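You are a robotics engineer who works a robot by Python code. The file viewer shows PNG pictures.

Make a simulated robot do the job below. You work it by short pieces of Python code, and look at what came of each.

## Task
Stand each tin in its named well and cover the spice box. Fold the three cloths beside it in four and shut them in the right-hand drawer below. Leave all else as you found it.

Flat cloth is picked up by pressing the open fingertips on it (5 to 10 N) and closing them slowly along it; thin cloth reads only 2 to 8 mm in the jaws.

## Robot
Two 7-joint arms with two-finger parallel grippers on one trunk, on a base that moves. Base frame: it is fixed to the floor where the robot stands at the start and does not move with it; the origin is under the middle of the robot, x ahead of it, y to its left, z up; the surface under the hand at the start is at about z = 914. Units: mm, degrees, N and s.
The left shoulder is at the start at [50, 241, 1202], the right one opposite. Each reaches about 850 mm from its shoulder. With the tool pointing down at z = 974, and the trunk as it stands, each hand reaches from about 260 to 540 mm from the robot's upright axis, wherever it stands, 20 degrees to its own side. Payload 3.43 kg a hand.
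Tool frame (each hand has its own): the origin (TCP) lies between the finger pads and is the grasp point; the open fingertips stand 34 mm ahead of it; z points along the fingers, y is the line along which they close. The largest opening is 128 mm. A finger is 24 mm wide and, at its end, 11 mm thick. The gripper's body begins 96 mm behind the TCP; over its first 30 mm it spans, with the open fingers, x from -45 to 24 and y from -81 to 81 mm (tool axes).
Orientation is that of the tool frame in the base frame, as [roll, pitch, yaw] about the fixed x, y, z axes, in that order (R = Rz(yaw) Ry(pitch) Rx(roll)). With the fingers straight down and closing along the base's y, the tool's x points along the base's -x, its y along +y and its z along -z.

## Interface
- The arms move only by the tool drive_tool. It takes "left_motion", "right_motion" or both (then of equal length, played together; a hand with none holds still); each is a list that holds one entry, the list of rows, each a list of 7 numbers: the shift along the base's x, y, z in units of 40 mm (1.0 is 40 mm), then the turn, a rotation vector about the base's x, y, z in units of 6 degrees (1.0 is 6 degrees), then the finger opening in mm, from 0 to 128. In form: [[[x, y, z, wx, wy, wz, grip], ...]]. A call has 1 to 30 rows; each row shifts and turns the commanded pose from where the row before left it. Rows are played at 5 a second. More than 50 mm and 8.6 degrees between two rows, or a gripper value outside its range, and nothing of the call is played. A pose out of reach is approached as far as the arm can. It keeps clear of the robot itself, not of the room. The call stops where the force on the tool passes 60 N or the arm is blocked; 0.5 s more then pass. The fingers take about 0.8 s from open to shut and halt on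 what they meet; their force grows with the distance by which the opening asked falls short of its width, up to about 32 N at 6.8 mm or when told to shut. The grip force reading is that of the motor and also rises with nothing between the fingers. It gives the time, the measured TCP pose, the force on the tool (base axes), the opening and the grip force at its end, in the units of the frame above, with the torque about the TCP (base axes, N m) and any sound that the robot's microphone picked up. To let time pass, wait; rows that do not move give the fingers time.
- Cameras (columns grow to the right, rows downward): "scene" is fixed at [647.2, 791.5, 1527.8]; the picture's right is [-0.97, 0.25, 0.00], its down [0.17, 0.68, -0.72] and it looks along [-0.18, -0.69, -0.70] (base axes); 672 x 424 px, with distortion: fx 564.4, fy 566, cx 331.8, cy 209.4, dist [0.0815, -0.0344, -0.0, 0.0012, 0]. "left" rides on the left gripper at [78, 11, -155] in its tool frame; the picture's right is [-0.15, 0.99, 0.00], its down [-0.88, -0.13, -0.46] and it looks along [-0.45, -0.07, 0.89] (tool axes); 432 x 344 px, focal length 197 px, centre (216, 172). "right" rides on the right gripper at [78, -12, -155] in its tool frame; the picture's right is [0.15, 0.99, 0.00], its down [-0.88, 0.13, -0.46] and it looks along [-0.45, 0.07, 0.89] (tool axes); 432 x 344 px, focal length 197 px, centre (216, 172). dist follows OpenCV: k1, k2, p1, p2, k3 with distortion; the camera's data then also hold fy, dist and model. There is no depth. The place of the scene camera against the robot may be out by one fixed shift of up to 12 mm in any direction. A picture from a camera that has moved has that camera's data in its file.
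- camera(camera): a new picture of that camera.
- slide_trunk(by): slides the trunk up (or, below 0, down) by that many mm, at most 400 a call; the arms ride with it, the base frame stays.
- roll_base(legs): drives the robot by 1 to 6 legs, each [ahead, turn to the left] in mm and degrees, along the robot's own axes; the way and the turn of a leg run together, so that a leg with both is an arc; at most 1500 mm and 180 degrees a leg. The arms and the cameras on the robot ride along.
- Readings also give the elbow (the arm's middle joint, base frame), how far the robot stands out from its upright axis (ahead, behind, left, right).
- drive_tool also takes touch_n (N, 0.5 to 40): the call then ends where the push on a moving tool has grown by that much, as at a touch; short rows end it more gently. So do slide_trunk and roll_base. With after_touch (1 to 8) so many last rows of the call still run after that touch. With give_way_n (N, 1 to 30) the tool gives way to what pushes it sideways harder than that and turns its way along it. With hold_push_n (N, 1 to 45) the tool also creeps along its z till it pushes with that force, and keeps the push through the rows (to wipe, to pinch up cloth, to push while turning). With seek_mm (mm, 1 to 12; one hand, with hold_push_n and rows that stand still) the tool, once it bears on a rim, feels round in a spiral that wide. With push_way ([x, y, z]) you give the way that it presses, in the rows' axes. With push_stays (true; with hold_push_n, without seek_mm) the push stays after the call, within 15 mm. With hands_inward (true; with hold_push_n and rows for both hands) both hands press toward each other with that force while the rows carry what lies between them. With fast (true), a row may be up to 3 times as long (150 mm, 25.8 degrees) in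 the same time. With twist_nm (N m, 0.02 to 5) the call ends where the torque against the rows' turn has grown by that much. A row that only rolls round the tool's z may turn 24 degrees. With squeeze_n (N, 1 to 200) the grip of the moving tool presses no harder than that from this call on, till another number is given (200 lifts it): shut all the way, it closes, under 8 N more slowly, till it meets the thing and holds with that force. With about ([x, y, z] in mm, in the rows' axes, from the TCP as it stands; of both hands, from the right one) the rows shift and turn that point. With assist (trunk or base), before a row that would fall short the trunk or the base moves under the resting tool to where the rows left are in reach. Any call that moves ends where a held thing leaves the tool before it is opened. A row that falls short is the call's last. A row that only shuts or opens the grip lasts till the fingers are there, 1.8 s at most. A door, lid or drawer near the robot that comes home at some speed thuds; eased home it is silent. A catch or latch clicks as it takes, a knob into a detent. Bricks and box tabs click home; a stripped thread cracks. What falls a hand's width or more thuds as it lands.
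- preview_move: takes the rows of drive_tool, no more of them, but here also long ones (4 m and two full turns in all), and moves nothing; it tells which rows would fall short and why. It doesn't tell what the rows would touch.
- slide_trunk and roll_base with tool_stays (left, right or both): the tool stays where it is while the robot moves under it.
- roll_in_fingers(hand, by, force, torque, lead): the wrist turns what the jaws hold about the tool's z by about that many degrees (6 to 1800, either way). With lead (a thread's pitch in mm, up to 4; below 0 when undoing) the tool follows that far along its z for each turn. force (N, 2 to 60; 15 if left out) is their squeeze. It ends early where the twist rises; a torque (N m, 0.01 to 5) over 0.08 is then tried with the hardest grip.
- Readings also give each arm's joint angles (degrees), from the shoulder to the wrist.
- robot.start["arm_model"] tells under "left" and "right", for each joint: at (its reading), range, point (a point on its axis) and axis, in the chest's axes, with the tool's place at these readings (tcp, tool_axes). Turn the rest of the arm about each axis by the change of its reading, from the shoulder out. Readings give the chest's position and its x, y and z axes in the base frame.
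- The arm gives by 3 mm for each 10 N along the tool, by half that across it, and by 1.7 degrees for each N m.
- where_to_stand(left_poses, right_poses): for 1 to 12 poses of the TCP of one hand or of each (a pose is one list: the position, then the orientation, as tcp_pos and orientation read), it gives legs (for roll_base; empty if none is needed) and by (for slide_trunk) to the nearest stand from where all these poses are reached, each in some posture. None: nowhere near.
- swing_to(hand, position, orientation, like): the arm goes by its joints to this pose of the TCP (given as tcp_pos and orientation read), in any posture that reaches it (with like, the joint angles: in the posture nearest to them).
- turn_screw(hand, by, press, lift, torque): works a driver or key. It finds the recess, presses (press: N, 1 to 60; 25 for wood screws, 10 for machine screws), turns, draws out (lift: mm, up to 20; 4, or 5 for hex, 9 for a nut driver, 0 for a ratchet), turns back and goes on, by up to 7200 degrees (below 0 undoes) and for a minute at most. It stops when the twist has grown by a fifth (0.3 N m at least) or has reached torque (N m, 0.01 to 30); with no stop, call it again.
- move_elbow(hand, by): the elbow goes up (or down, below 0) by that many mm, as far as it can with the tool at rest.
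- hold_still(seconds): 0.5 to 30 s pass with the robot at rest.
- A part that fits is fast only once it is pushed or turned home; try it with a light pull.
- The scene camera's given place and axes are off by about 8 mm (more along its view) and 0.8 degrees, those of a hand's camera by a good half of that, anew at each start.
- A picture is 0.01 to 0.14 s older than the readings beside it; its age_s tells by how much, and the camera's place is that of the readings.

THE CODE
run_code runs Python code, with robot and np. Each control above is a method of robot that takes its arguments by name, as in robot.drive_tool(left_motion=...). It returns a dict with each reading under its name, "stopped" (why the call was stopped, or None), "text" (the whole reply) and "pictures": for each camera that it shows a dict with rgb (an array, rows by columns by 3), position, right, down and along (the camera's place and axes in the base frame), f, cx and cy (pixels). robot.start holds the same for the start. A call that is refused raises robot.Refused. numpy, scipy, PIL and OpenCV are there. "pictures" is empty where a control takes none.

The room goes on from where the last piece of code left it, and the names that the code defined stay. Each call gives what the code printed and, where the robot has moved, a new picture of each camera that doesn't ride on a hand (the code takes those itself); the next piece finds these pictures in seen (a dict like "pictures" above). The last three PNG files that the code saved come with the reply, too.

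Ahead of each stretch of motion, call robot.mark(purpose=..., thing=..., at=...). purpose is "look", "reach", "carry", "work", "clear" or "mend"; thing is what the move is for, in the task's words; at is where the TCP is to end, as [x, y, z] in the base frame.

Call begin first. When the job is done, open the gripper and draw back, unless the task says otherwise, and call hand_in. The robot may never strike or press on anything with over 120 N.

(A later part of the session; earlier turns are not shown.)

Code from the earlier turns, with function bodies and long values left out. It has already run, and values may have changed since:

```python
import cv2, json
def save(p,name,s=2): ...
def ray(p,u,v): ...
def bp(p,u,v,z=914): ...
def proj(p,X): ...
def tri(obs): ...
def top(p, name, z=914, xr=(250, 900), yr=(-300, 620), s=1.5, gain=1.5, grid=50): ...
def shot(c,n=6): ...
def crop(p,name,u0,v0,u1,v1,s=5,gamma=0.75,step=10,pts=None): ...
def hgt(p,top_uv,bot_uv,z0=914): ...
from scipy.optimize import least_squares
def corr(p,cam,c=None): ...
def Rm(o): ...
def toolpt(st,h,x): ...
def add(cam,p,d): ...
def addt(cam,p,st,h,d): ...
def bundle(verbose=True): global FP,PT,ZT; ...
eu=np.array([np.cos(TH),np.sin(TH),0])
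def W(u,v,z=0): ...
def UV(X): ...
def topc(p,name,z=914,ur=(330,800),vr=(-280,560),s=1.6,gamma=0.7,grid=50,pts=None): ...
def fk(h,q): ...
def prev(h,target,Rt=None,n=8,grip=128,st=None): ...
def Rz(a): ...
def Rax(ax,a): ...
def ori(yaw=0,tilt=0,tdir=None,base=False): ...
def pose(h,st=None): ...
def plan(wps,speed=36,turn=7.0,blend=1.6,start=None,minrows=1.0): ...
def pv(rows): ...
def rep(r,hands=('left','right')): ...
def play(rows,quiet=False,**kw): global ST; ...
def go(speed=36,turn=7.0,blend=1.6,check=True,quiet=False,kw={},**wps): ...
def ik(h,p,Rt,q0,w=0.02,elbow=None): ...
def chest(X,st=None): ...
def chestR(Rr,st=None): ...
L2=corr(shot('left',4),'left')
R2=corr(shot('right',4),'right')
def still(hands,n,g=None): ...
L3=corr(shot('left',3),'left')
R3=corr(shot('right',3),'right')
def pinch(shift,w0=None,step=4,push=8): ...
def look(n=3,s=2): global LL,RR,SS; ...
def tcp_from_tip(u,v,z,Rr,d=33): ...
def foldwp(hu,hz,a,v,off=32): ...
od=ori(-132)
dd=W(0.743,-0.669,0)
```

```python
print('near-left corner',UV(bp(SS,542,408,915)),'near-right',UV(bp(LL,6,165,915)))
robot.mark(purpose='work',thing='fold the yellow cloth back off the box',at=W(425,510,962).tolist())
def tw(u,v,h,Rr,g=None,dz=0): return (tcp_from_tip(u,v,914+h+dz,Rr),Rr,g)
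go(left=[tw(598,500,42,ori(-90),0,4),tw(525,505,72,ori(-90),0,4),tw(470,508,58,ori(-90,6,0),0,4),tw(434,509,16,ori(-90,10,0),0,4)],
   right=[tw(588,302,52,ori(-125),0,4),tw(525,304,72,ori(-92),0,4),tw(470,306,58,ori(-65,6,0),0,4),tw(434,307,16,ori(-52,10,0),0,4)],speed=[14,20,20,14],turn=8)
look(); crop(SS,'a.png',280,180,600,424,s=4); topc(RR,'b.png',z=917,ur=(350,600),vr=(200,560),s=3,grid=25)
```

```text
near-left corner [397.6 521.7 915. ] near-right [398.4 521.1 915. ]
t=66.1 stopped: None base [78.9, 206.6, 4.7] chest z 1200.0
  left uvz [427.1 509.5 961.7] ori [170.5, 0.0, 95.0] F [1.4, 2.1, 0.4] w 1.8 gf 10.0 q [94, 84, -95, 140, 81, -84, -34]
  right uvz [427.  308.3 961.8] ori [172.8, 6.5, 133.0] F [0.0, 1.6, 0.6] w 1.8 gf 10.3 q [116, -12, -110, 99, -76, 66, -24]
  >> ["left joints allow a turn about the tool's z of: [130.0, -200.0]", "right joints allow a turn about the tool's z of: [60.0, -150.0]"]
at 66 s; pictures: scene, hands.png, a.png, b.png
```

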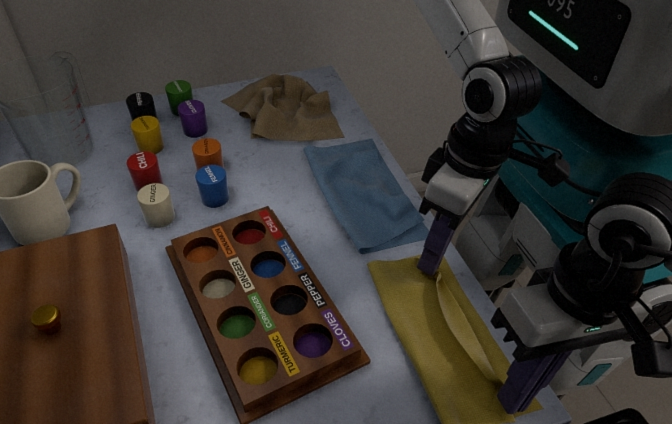

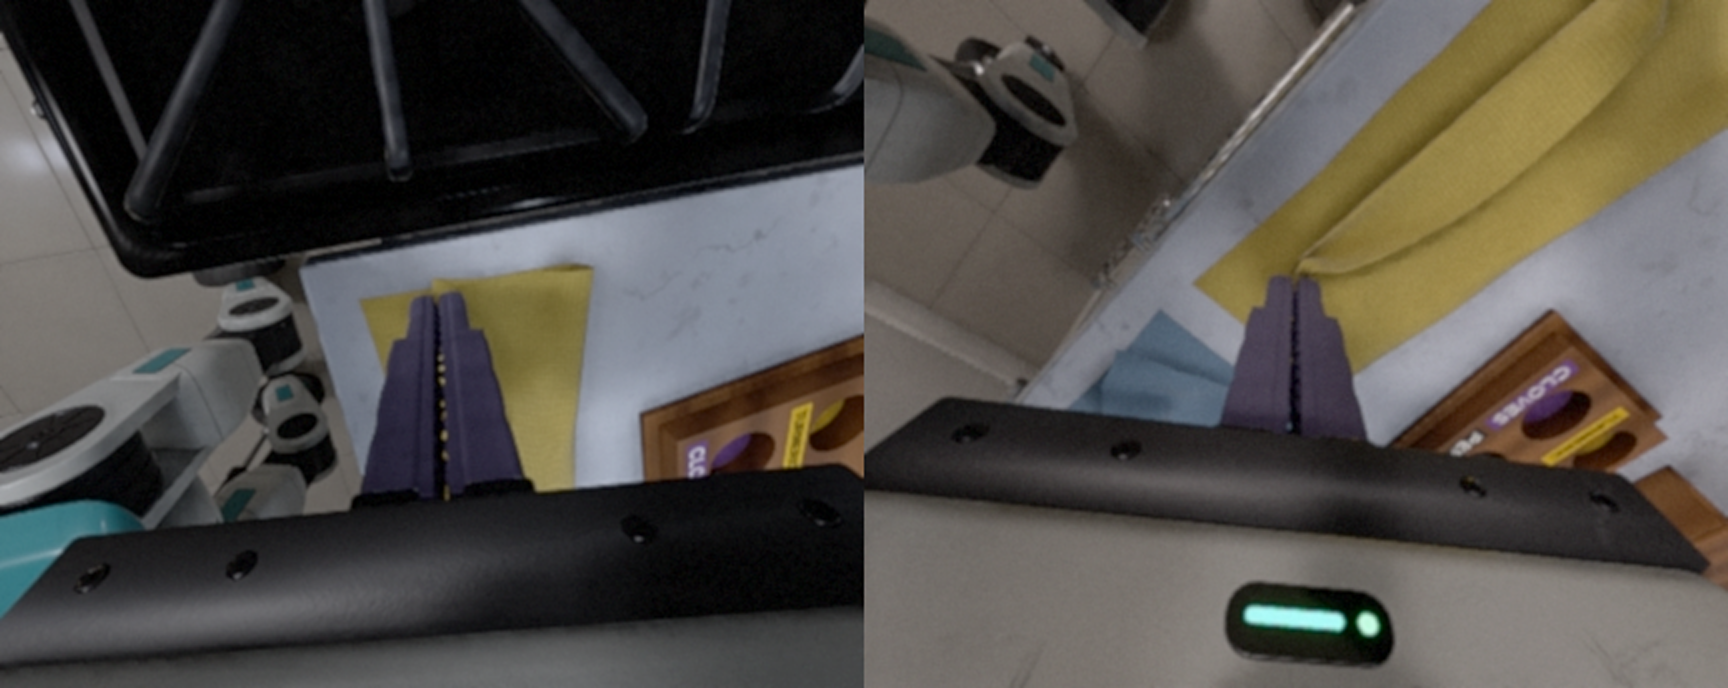

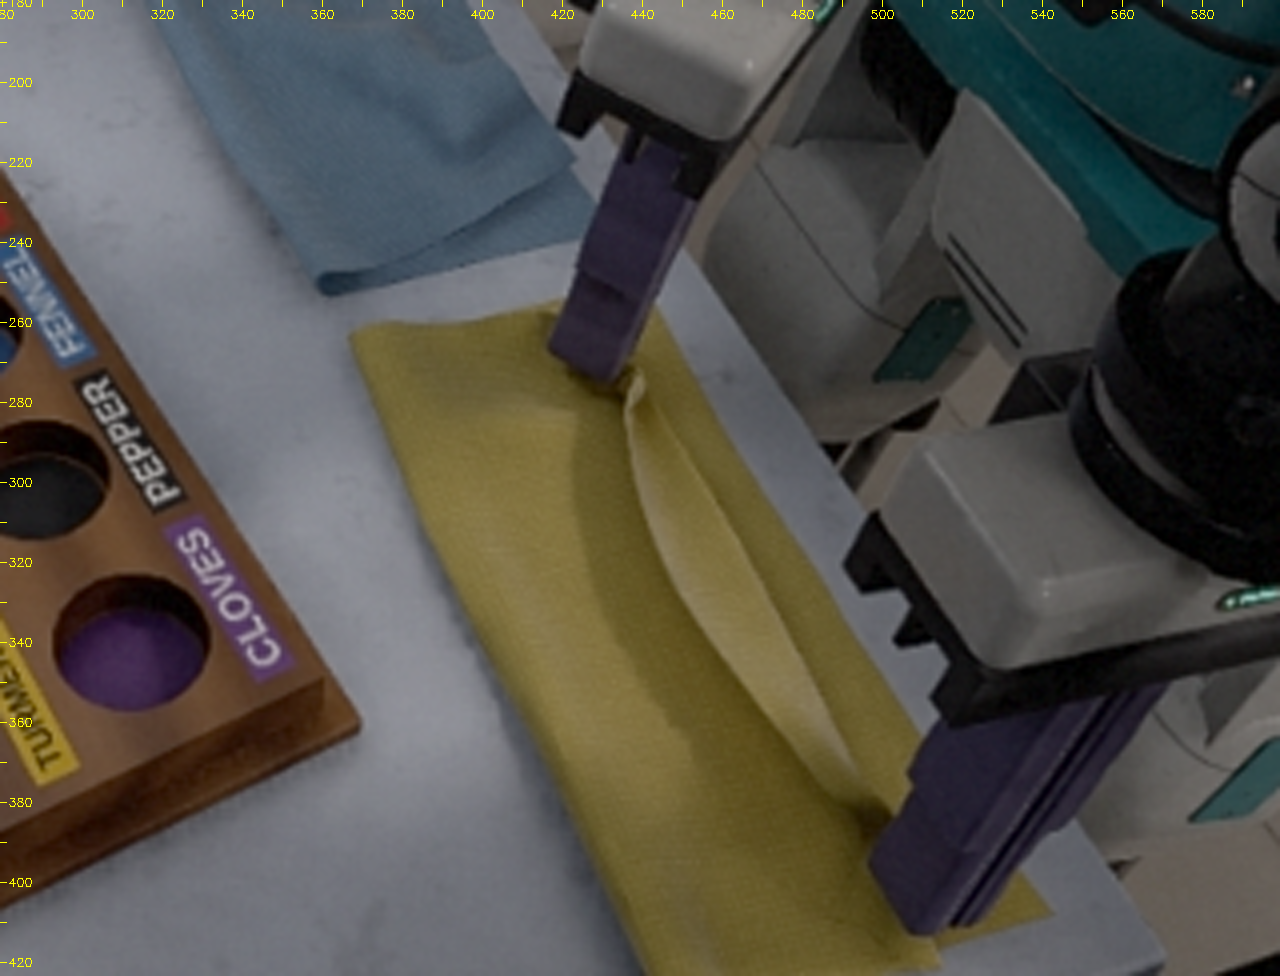

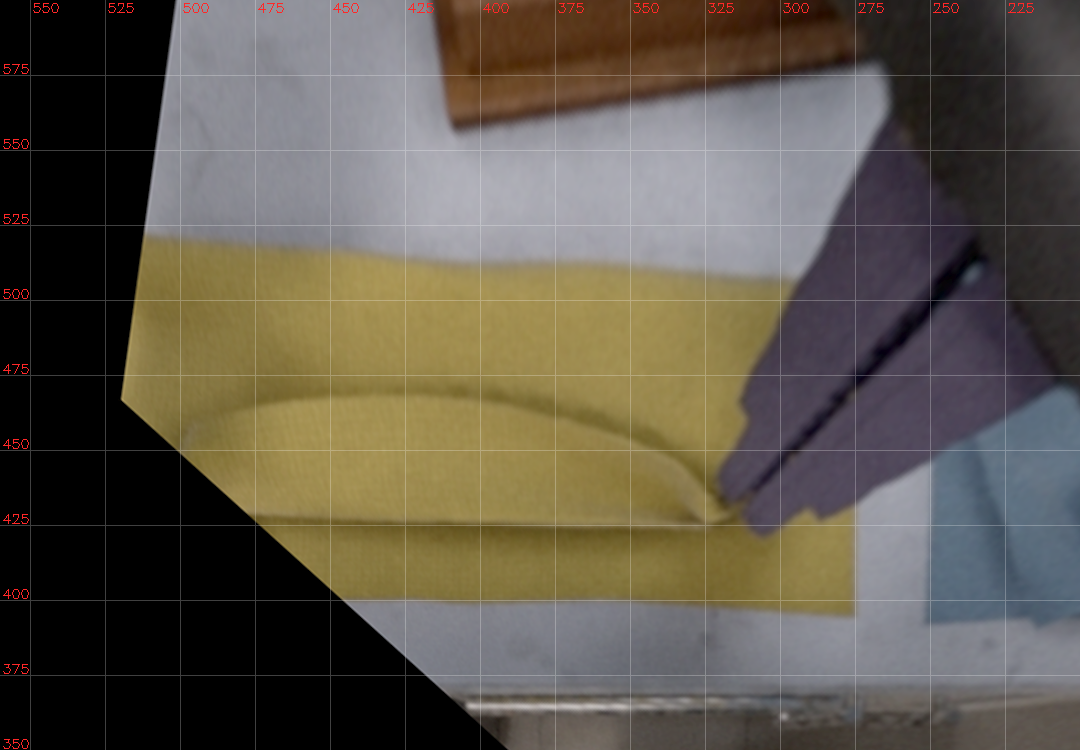

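```python
robot.mark(purpose='clear',thing='yellow cloth',at=W(420,510,962).tolist())
go(left=[tw(430,510,16,ori(-90,9,0),16),tw(420,511,17,ori(-90,5,0),50)],right=[tw(430,306,16,ori(-52,10,0),16),tw(420,299,17,ori(-52,10,0),50)],speed=[3,5])
look(); crop(SS,'a.png',280,180,600,424,s=4); topc(RR,'b.png',z=917,ur=(350,600),vr=(200,560),s=3,grid=25)
```

```text
t=67.9 stopped: None base [78.9, 206.6, 4.7] chest z 1200.0
  left uvz [417.4 511.5 963.2] ori [175.0, -0.1, 95.0] F [1.4, 0.2, -0.3] w 49.8 gf 0.1 q [94, 83, -94, 138, 86, -86, -35]
  right uvz [413.8 299.  963. ] ori [171.8, 6.3, 132.5] F [0.1, 0.7, -0.2] w 50.0 gf 0.0 q [117, -11, -110, 104, -78, 64, -19]
  >> ["left joints allow a turn about the tool's z of: [130.0, -200.0]", "right joints allow a turn about the tool's z of: [80.0, -150.0]"]
at 68 s; pictures: scene, hands.png, a.png, b.png
```

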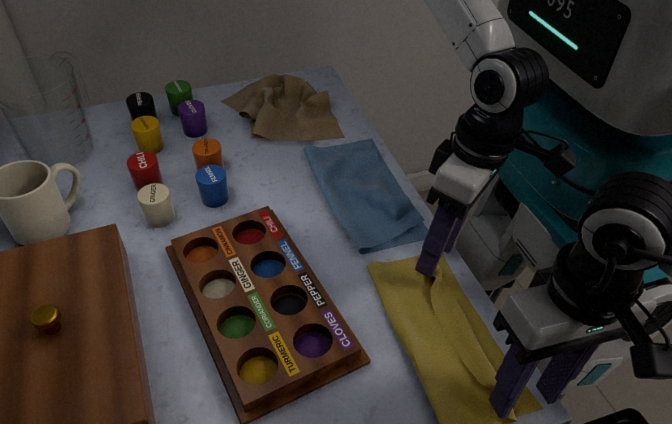

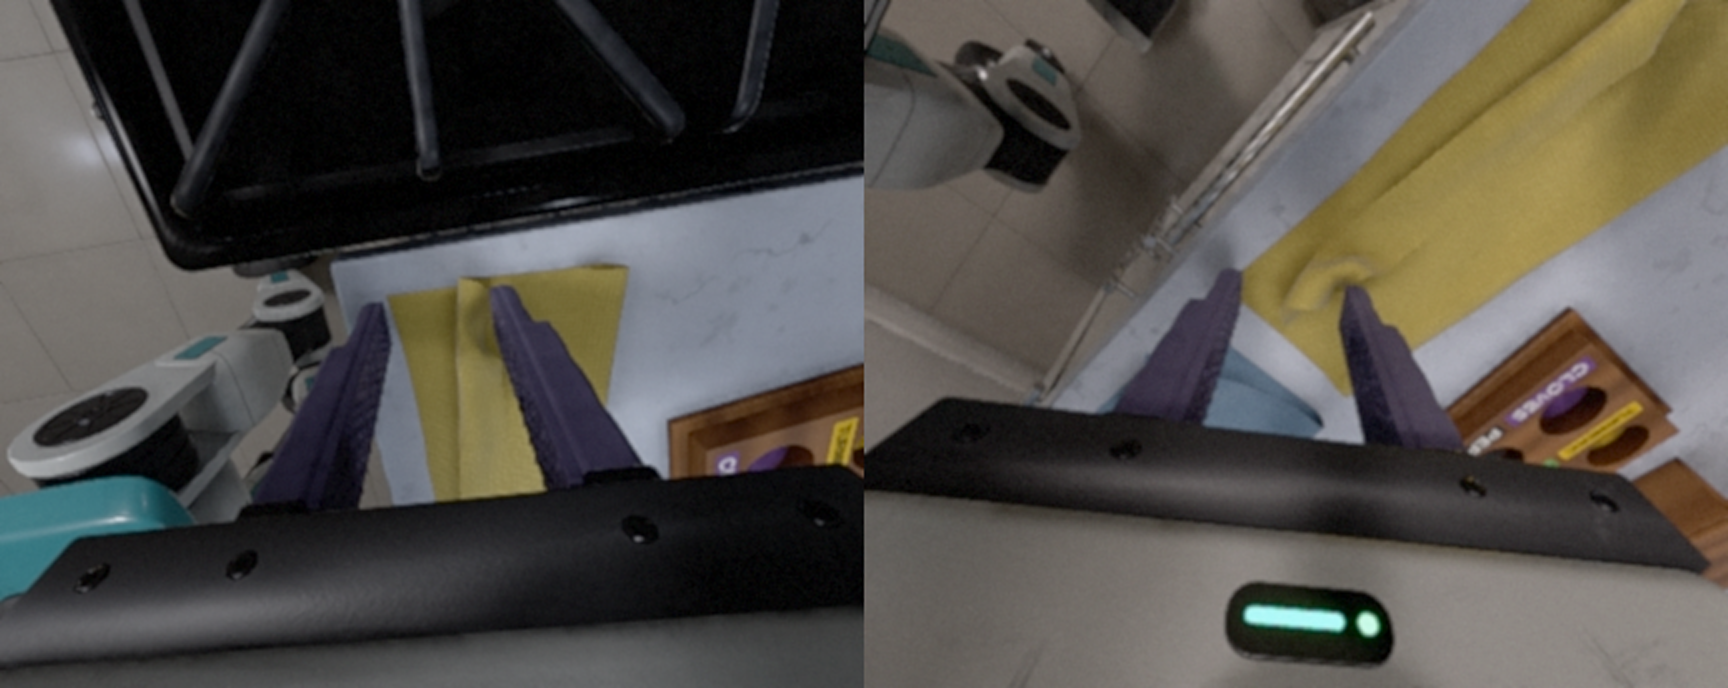

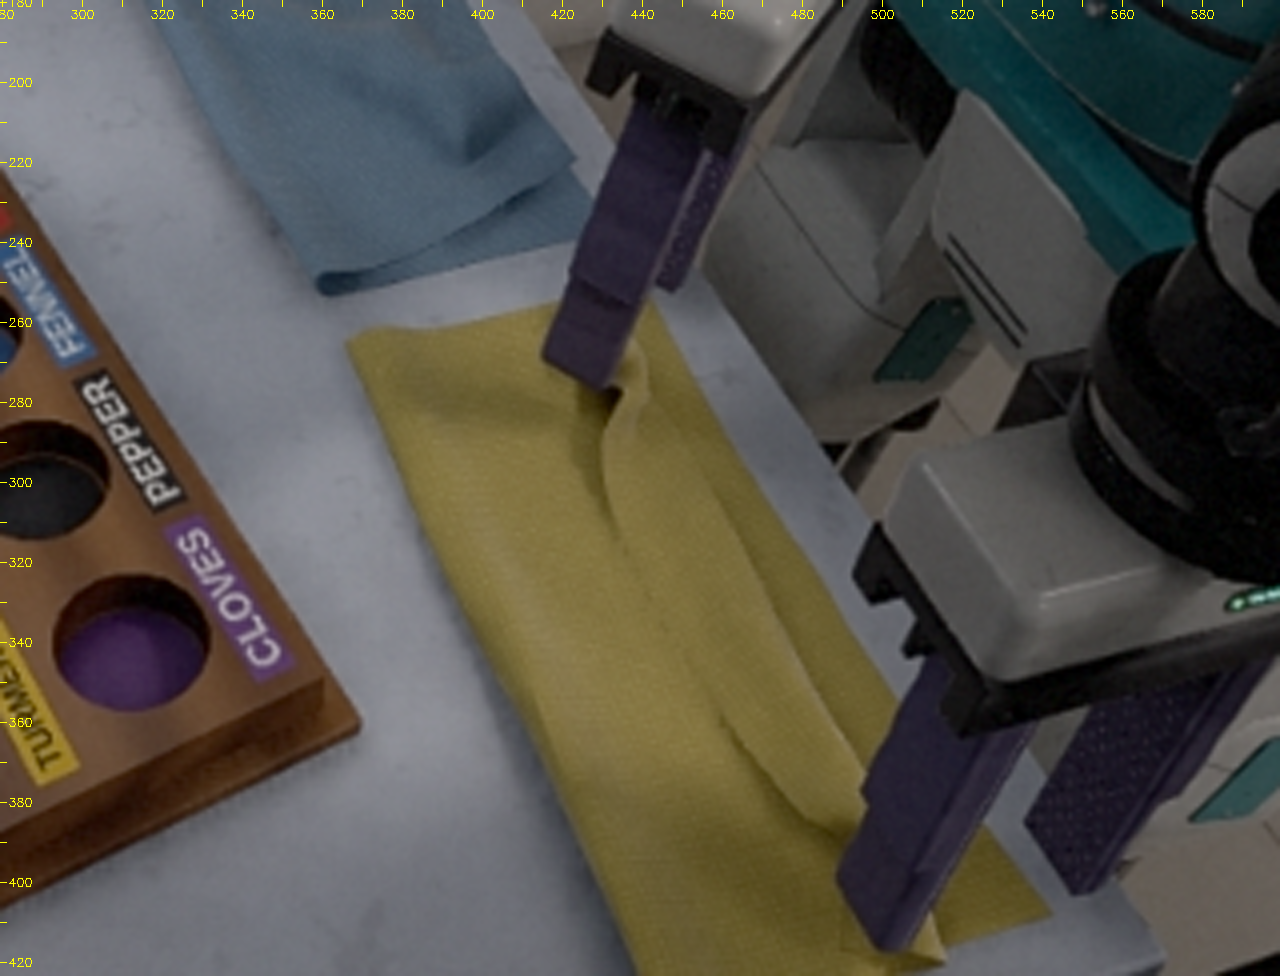

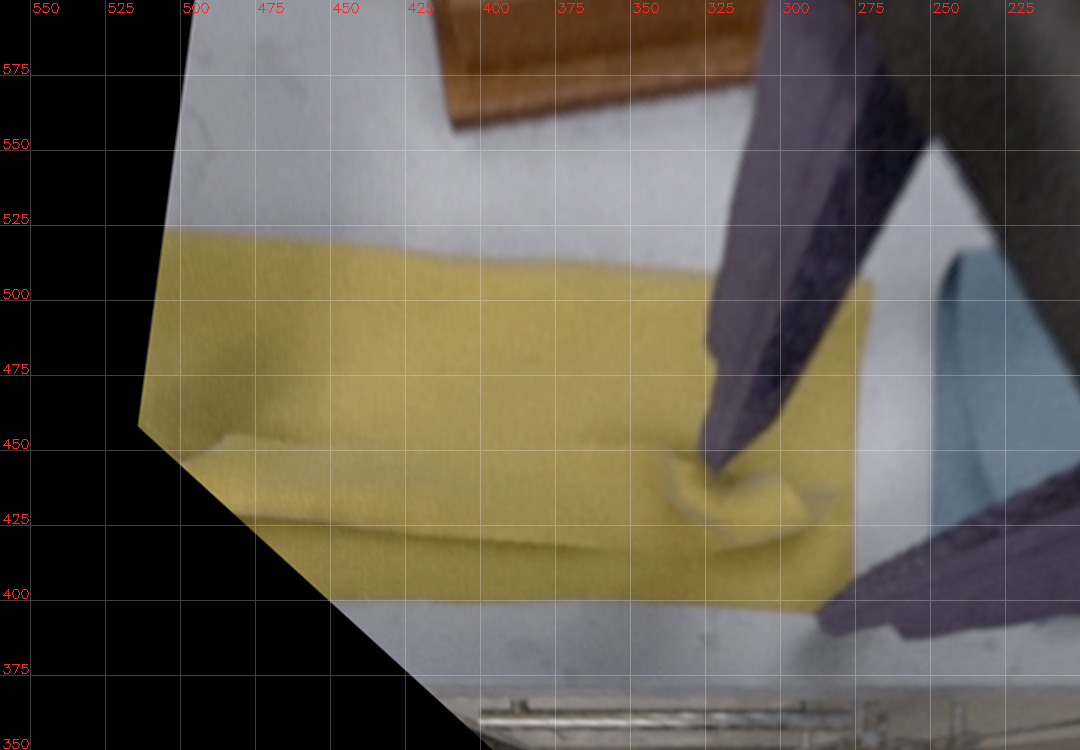

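```python
topc(LL,'a.png',z=920,ur=(360,560),vr=(400,560),s=5,grid=10)
crop(LL,'b.png',160,110,330,260,s=7)
crop(RR,'c.png',160,60,330,210,s=7)
```

```text
at 68 s; pictures: a.png, b.png, c.png
```

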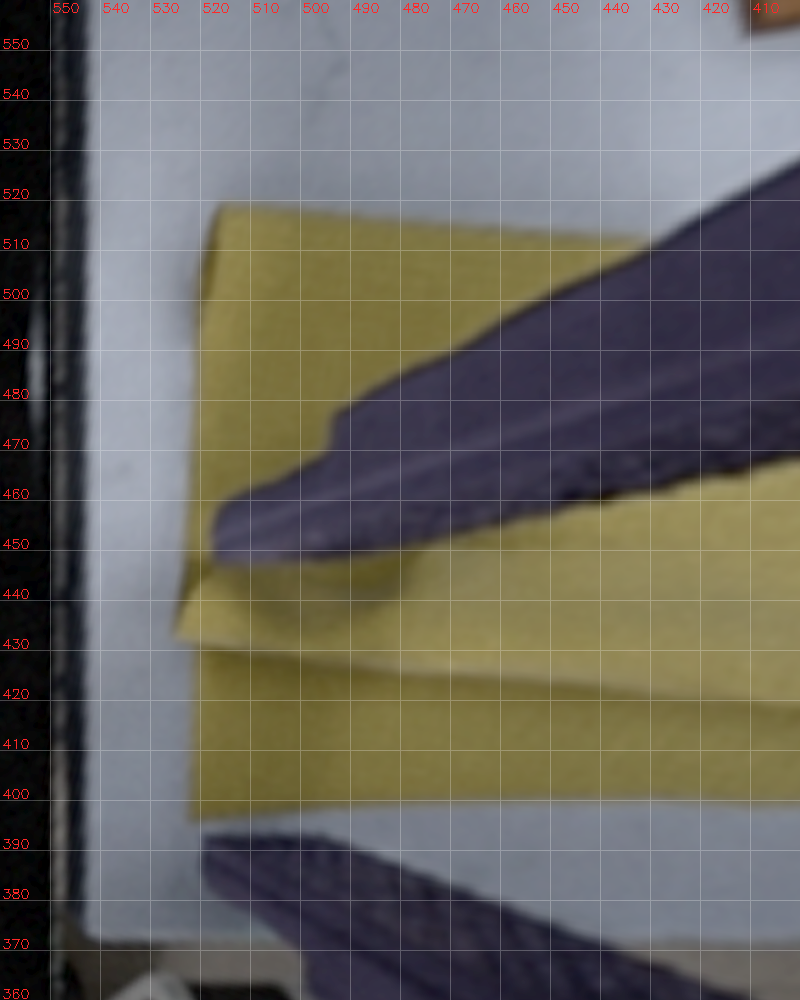

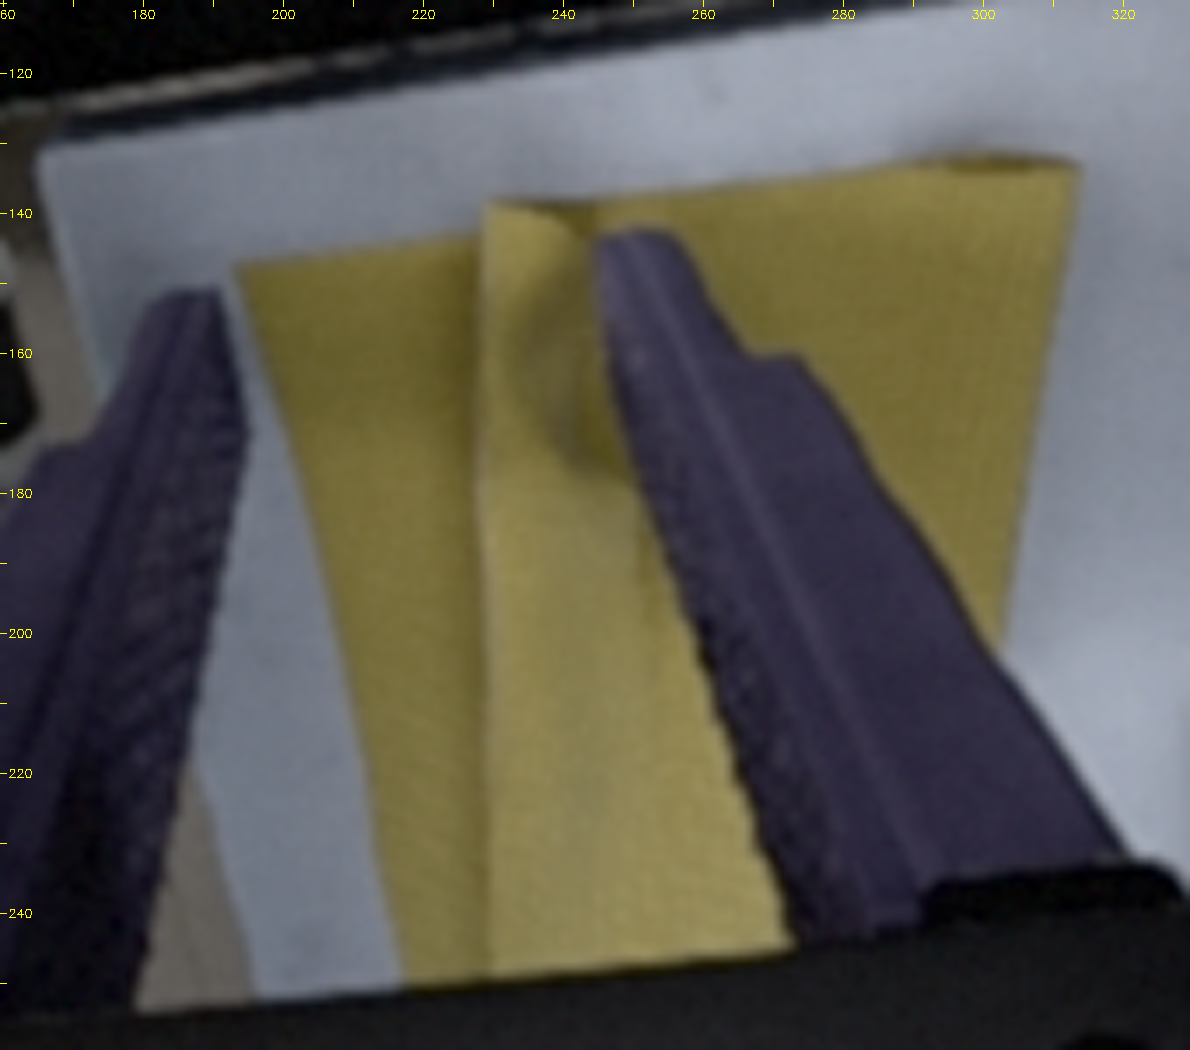

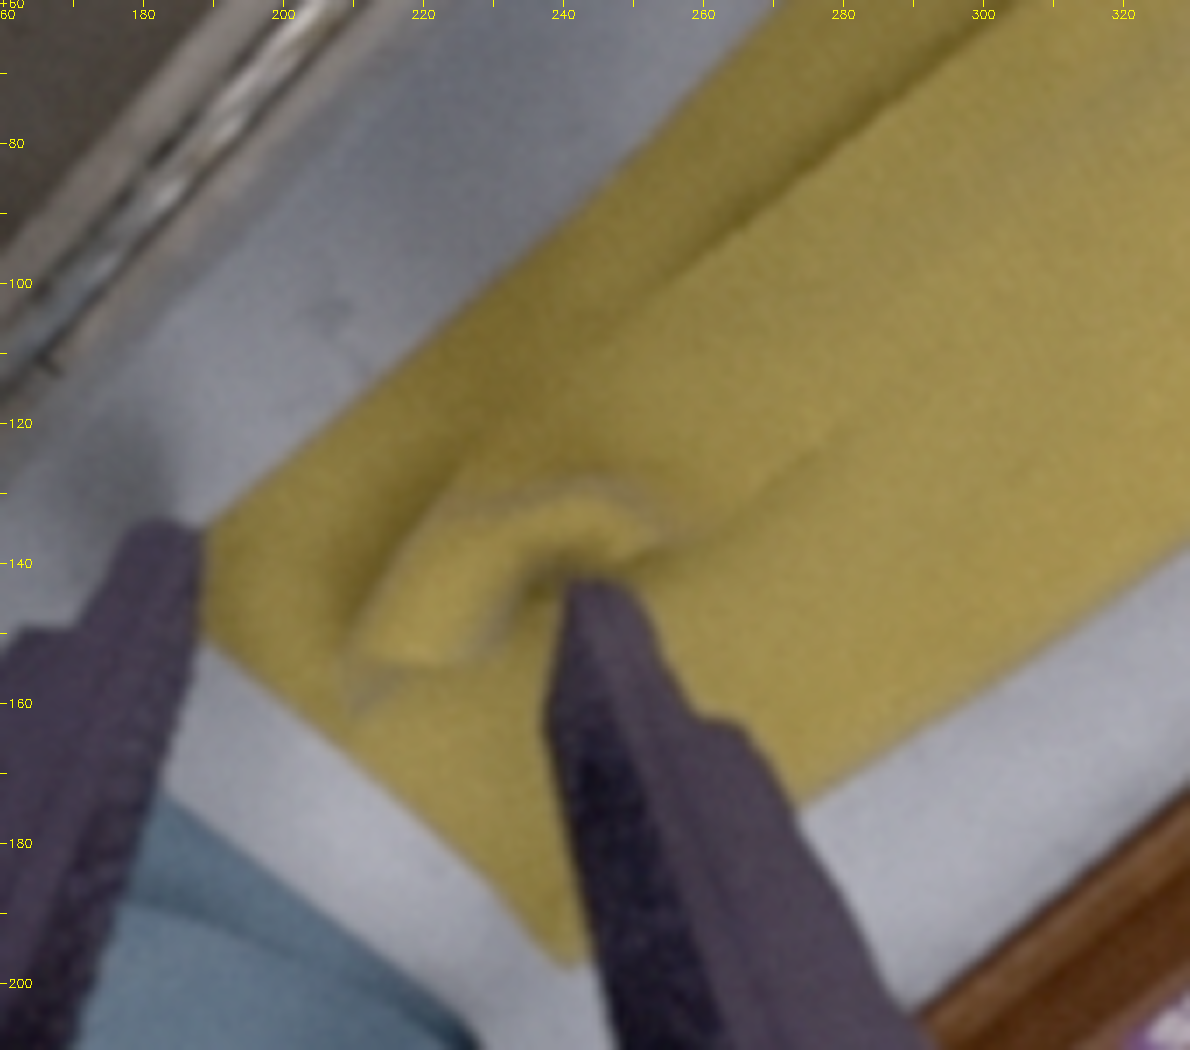

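```python
robot.mark(purpose='work',thing='turn the hem of the yellow cloth over',at=W(370,508,958).tolist())
def fw(u,v,h,Rr,g,side,dz=0):
    # pose that puts the inner tip edge of one finger (side=+1/-1 along tool y) at (u,v,914+h)
    return (W(u,v,914+h+dz)-Rr@np.array([0,side*g/2,33.]),Rr,g)
sL=np.sign(pose('left')[1][:,1]@eu); sR=np.sign(pose('right')[1][:,1]@eu); print(sL,sR)
go(left=[fw(440,508,11,ori(-90,2,0),50,sL),fw(415,508,11,ori(-90,-5,0),50,sL),fw(388,508,7,ori(-90,-10,0),50,sL),fw(380,508,50,ori(-90,-10,0),50,sL)],
   right=[fw(436,314,11,ori(-58,5,0),50,sR),fw(412,311,11,ori(-68,-2,0),50,sR),fw(386,308,7,ori(-72,-8,0),50,sR),fw(378,308,50,ori(-72,-8,0),50,sR)],speed=[6,9,9,22])
look(); crop(SS,'a.png',280,180,600,424,s=4); topc(RR,'b.png',z=917,ur=(350,600),vr=(200,560),s=3,grid=25)
```

```text
1.0 1.0
t=70.6 stopped: None base [78.9, 206.6, 4.7] chest z 1199.4
  left uvz [ 360.3  507.5 1000.8] ori [-170.2, 0.2, 95.1] F [2.1, 3.1, -1.2] w 49.8 gf 0.2 q [103, 82, -95, 137, 105, -99, -33]
  right uvz [ 359.4  300.8 1000.4] ori [-172.4, -2.3, 112.8] F [-1.2, 0.2, -0.9] w 50.0 gf 0.1 q [114, -8, -102, 100, -59, 70, -10]
  >> ["left joints allow a turn about the tool's z of: [140.0, -200.0]", "right joints allow a turn about the tool's z of: [90.0, -170.0]"]
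at 71 s; pictures: scene, hands.png, a.png, b.png
```

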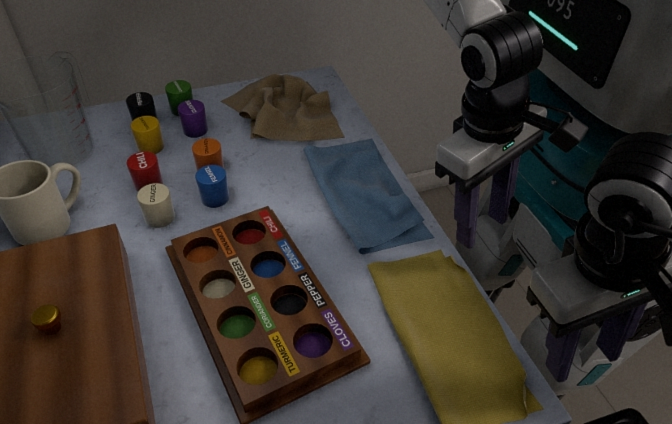

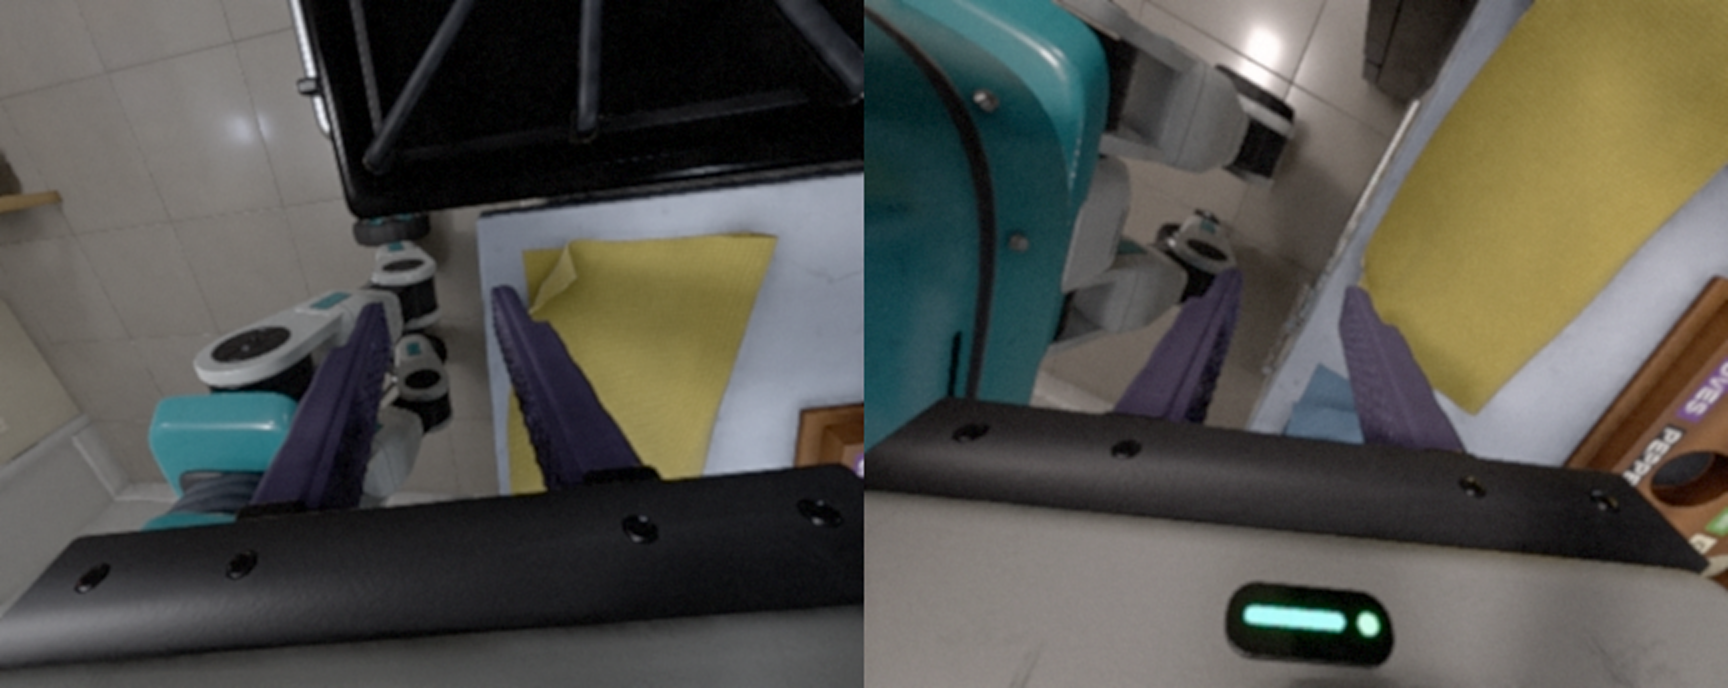

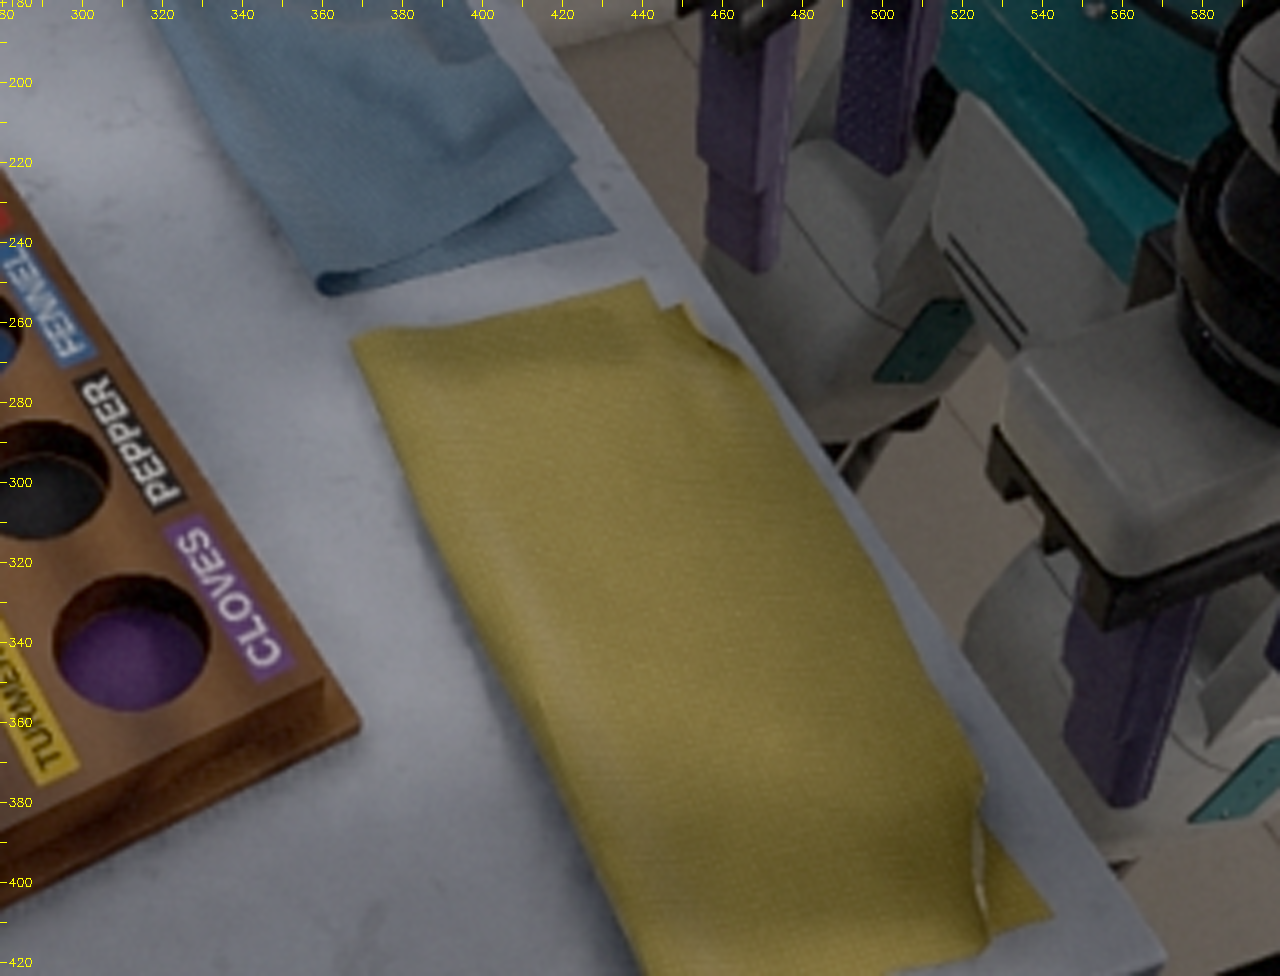

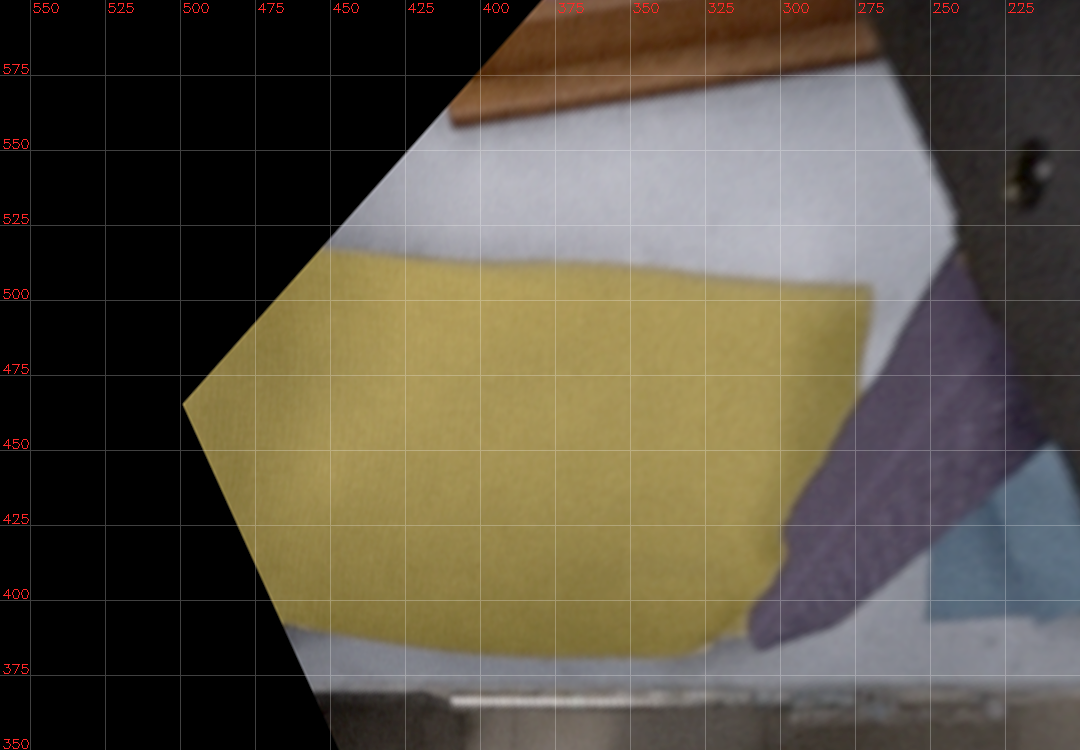

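```python
from scipy.ndimage import map_coordinates, gaussian_filter
S4=corr(shot('scene',10),'scene'); L4,R4=LL,RR
def edges(p,c,r,span=3.0,n=48,amin=None):
    a=np.linspace(0,2*np.pi,n,endpoint=False); d=np.stack([np.cos(a),np.sin(a),0*a],1)
    uv=proj(p,c+d*r); tg=np.roll(uv,-1,0)-np.roll(uv,1,0); nr=np.stack([tg[:,1],-tg[:,0]],1); nr/=np.linalg.norm(nr,axis=1)[:,None]
    ts=np.arange(-span,span+.01,.2); Pp=uv[:,None,:]+nr[:,None,:]*ts[None,:,None]
    im=(p['rgb']/255.)**0.75*255
    v=np.stack([map_coordinates(gaussian_filter(im[...,k],0.5),[Pp[...,1],Pp[...,0]],order=3,mode='nearest') for k in range(3)],-1)
    g=np.linalg.norm(np.gradient(v,axis=1),axis=2)/.2; i=g.argmax(1); ok=(i>1)&(i<len(ts)-2)&(g.max(1)>5)
    return Pp[np.arange(n),i][ok]
def onplane(p,E,z):
    K=np.array([[p['f'],0,p['cx']],[0,p.get('fy',p['f']),p['cy']],[0,0,1.]]); d=p.get('dist',None)
    xy=cv2.undistortPoints(np.asarray(E,float).reshape(-1,1,2),K,np.array(d,float) if d is not None else np.zeros(5))[:,0]
    r=xy[:,:1]*p['right']+xy[:,1:]*p['down']+p['along']
    return p['position']+r*((z-p['position'][2])/r[:,2:])
def fitc(p,c,r,fixr=False,spans=(4,2,1.2)):
    c=np.array(c,float)
    for sp in spans:
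        E=edges(p,c,r,sp); X=onplane(p,E,c[2])
        f=lambda x:np.linalg.norm(X[:,:2]-x[:2],axis=1)-(r if fixr else x[2])
        s=least_squares(f,[c[0],c[1],r],loss='cauchy',f_scale=0.4); c[:2]=s.x[:2]; r=r if fixr else s.x[2]
    inl=np.abs(f(s.x))<0.8
    return c,r,E[inl]
WELL0={'turmeric':(687,381),'coriander':(697.5,315.5),'ginger':(707.5,250),'cinnamon':(717.5,184),'chili':(647,173.5),'fennel':(637,239.5),'pepper':(627,305),'cloves':(617,371)}
ttn={'pepper':(138.8,98.3),'coriander':(177.8,86.2),'cloves':(190.7,106.7),'turmeric':(144.6,122.8),'cinnamon':(205.8,146.2),'chili':(141.5,160),'fennel':(210.2,173.8),'ginger':(152.8,193.2)}
CIRC=[]; allE=[]
for k,(u,v) in WELL0.items():
    c,r,E=fitc(S4,W(u,v,940),23); print('well',k,UV(c),round(r,2),len(E)); CIRC.append(('scene',S4,'w_'+k,E)); allE.append(E)
TIN0={}
for k,uv in ttn.items():
    c,r,E=fitc(S4,bp(S4,*uv,964),21); print('tin',k,UV(c),round(r,2),len(E)); TIN0[k]=c; CIRC.append(('scene',S4,'t_'+k,E)); allE.append(E)
crop(S4,'a.png',110,60,380,424,s=4,pts=np.concatenate(allE))
for nm,p,cam,ws,ts in [('L2',L2,'left',['ginger','cinnamon'],[]),('R2',R2,'right',['cinnamon'],['cloves','coriander']),('L3',L3,'left',['coriander','turmeric'],['fennel']),('R3',R3,'right',[],[])]:
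    EE=[]
    for k in ws:
        c,r,E=fitc(p,W(*WELL0[k],940),23); print(nm,'well',k,UV(c),round(r,2),len(E)); CIRC.append((cam,p,'w_'+k,E)); EE.append(E)
    for k in ts:
        c,r,E=fitc(p,TIN0[k],21); print(nm,'tin',k,UV(c),round(r,2),len(E)); CIRC.append((cam,p,'t_'+k,E)); EE.append(E)
    if nm in('R2','L3'): crop(p,nm+'.png',0,100,432,300,s=3,pts=np.concatenate(EE))
```

```text
well turmeric [686.9 381.4 940. ] 23.76 47
well coriander [696.9 315.4 940. ] 23.51 48
well ginger [707.2 249.7 940. ] 23.42 45
well cinnamon [717.2 184.2 940. ] 23.57 48
well chili [647.6 173.8 940. ] 23.38 48
well fennel [637.4 239.5 940. ] 23.31 48
well pepper [627.3 304.9 940. ] 23.34 48
well cloves [617.1 370.7 940. ] 23.47 48
tin pepper [ 755.5 -175.7  964. ] 22.45 38
tin coriander [ 686.9 -194.2  964. ] 22.51 38
tin cloves [ 675.9 -123.7  964. ] 22.7 37
tin turmeric [ 755.4 -100.3  964. ] 22.99 38
tin cinnamon [671.1  -6.5 964. ] 22.22 42
tin chili [769.8  -4.4 964. ] 22.34 38
tin fennel [677.2  61.4 964. ] 22.52 38
tin ginger [762.8  76.4 964. ] 22.51 45
L2 well ginger [704.9 252.7 940. ] 22.97 36
L2 well cinnamon [714.9 187.5 940. ] 23.02 40
R2 well cinnamon [714.8 185.5 940. ] 23.93 25
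R2 tin cloves [ 674.6 -120.5  964. ] 22.0 33
R2 tin coriander [ 685.9 -190.7  964. ] 21.99 40
L3 well coriander [695.6 318.5 940. ] 22.85 43
L3 well turmeric [685.1 383.7 940. ] 23.02 41
L3 tin fennel [676.4  65.2 964. ] 22.25 35
at 71 s; pictures: a.png, R2.png, L3.png
```

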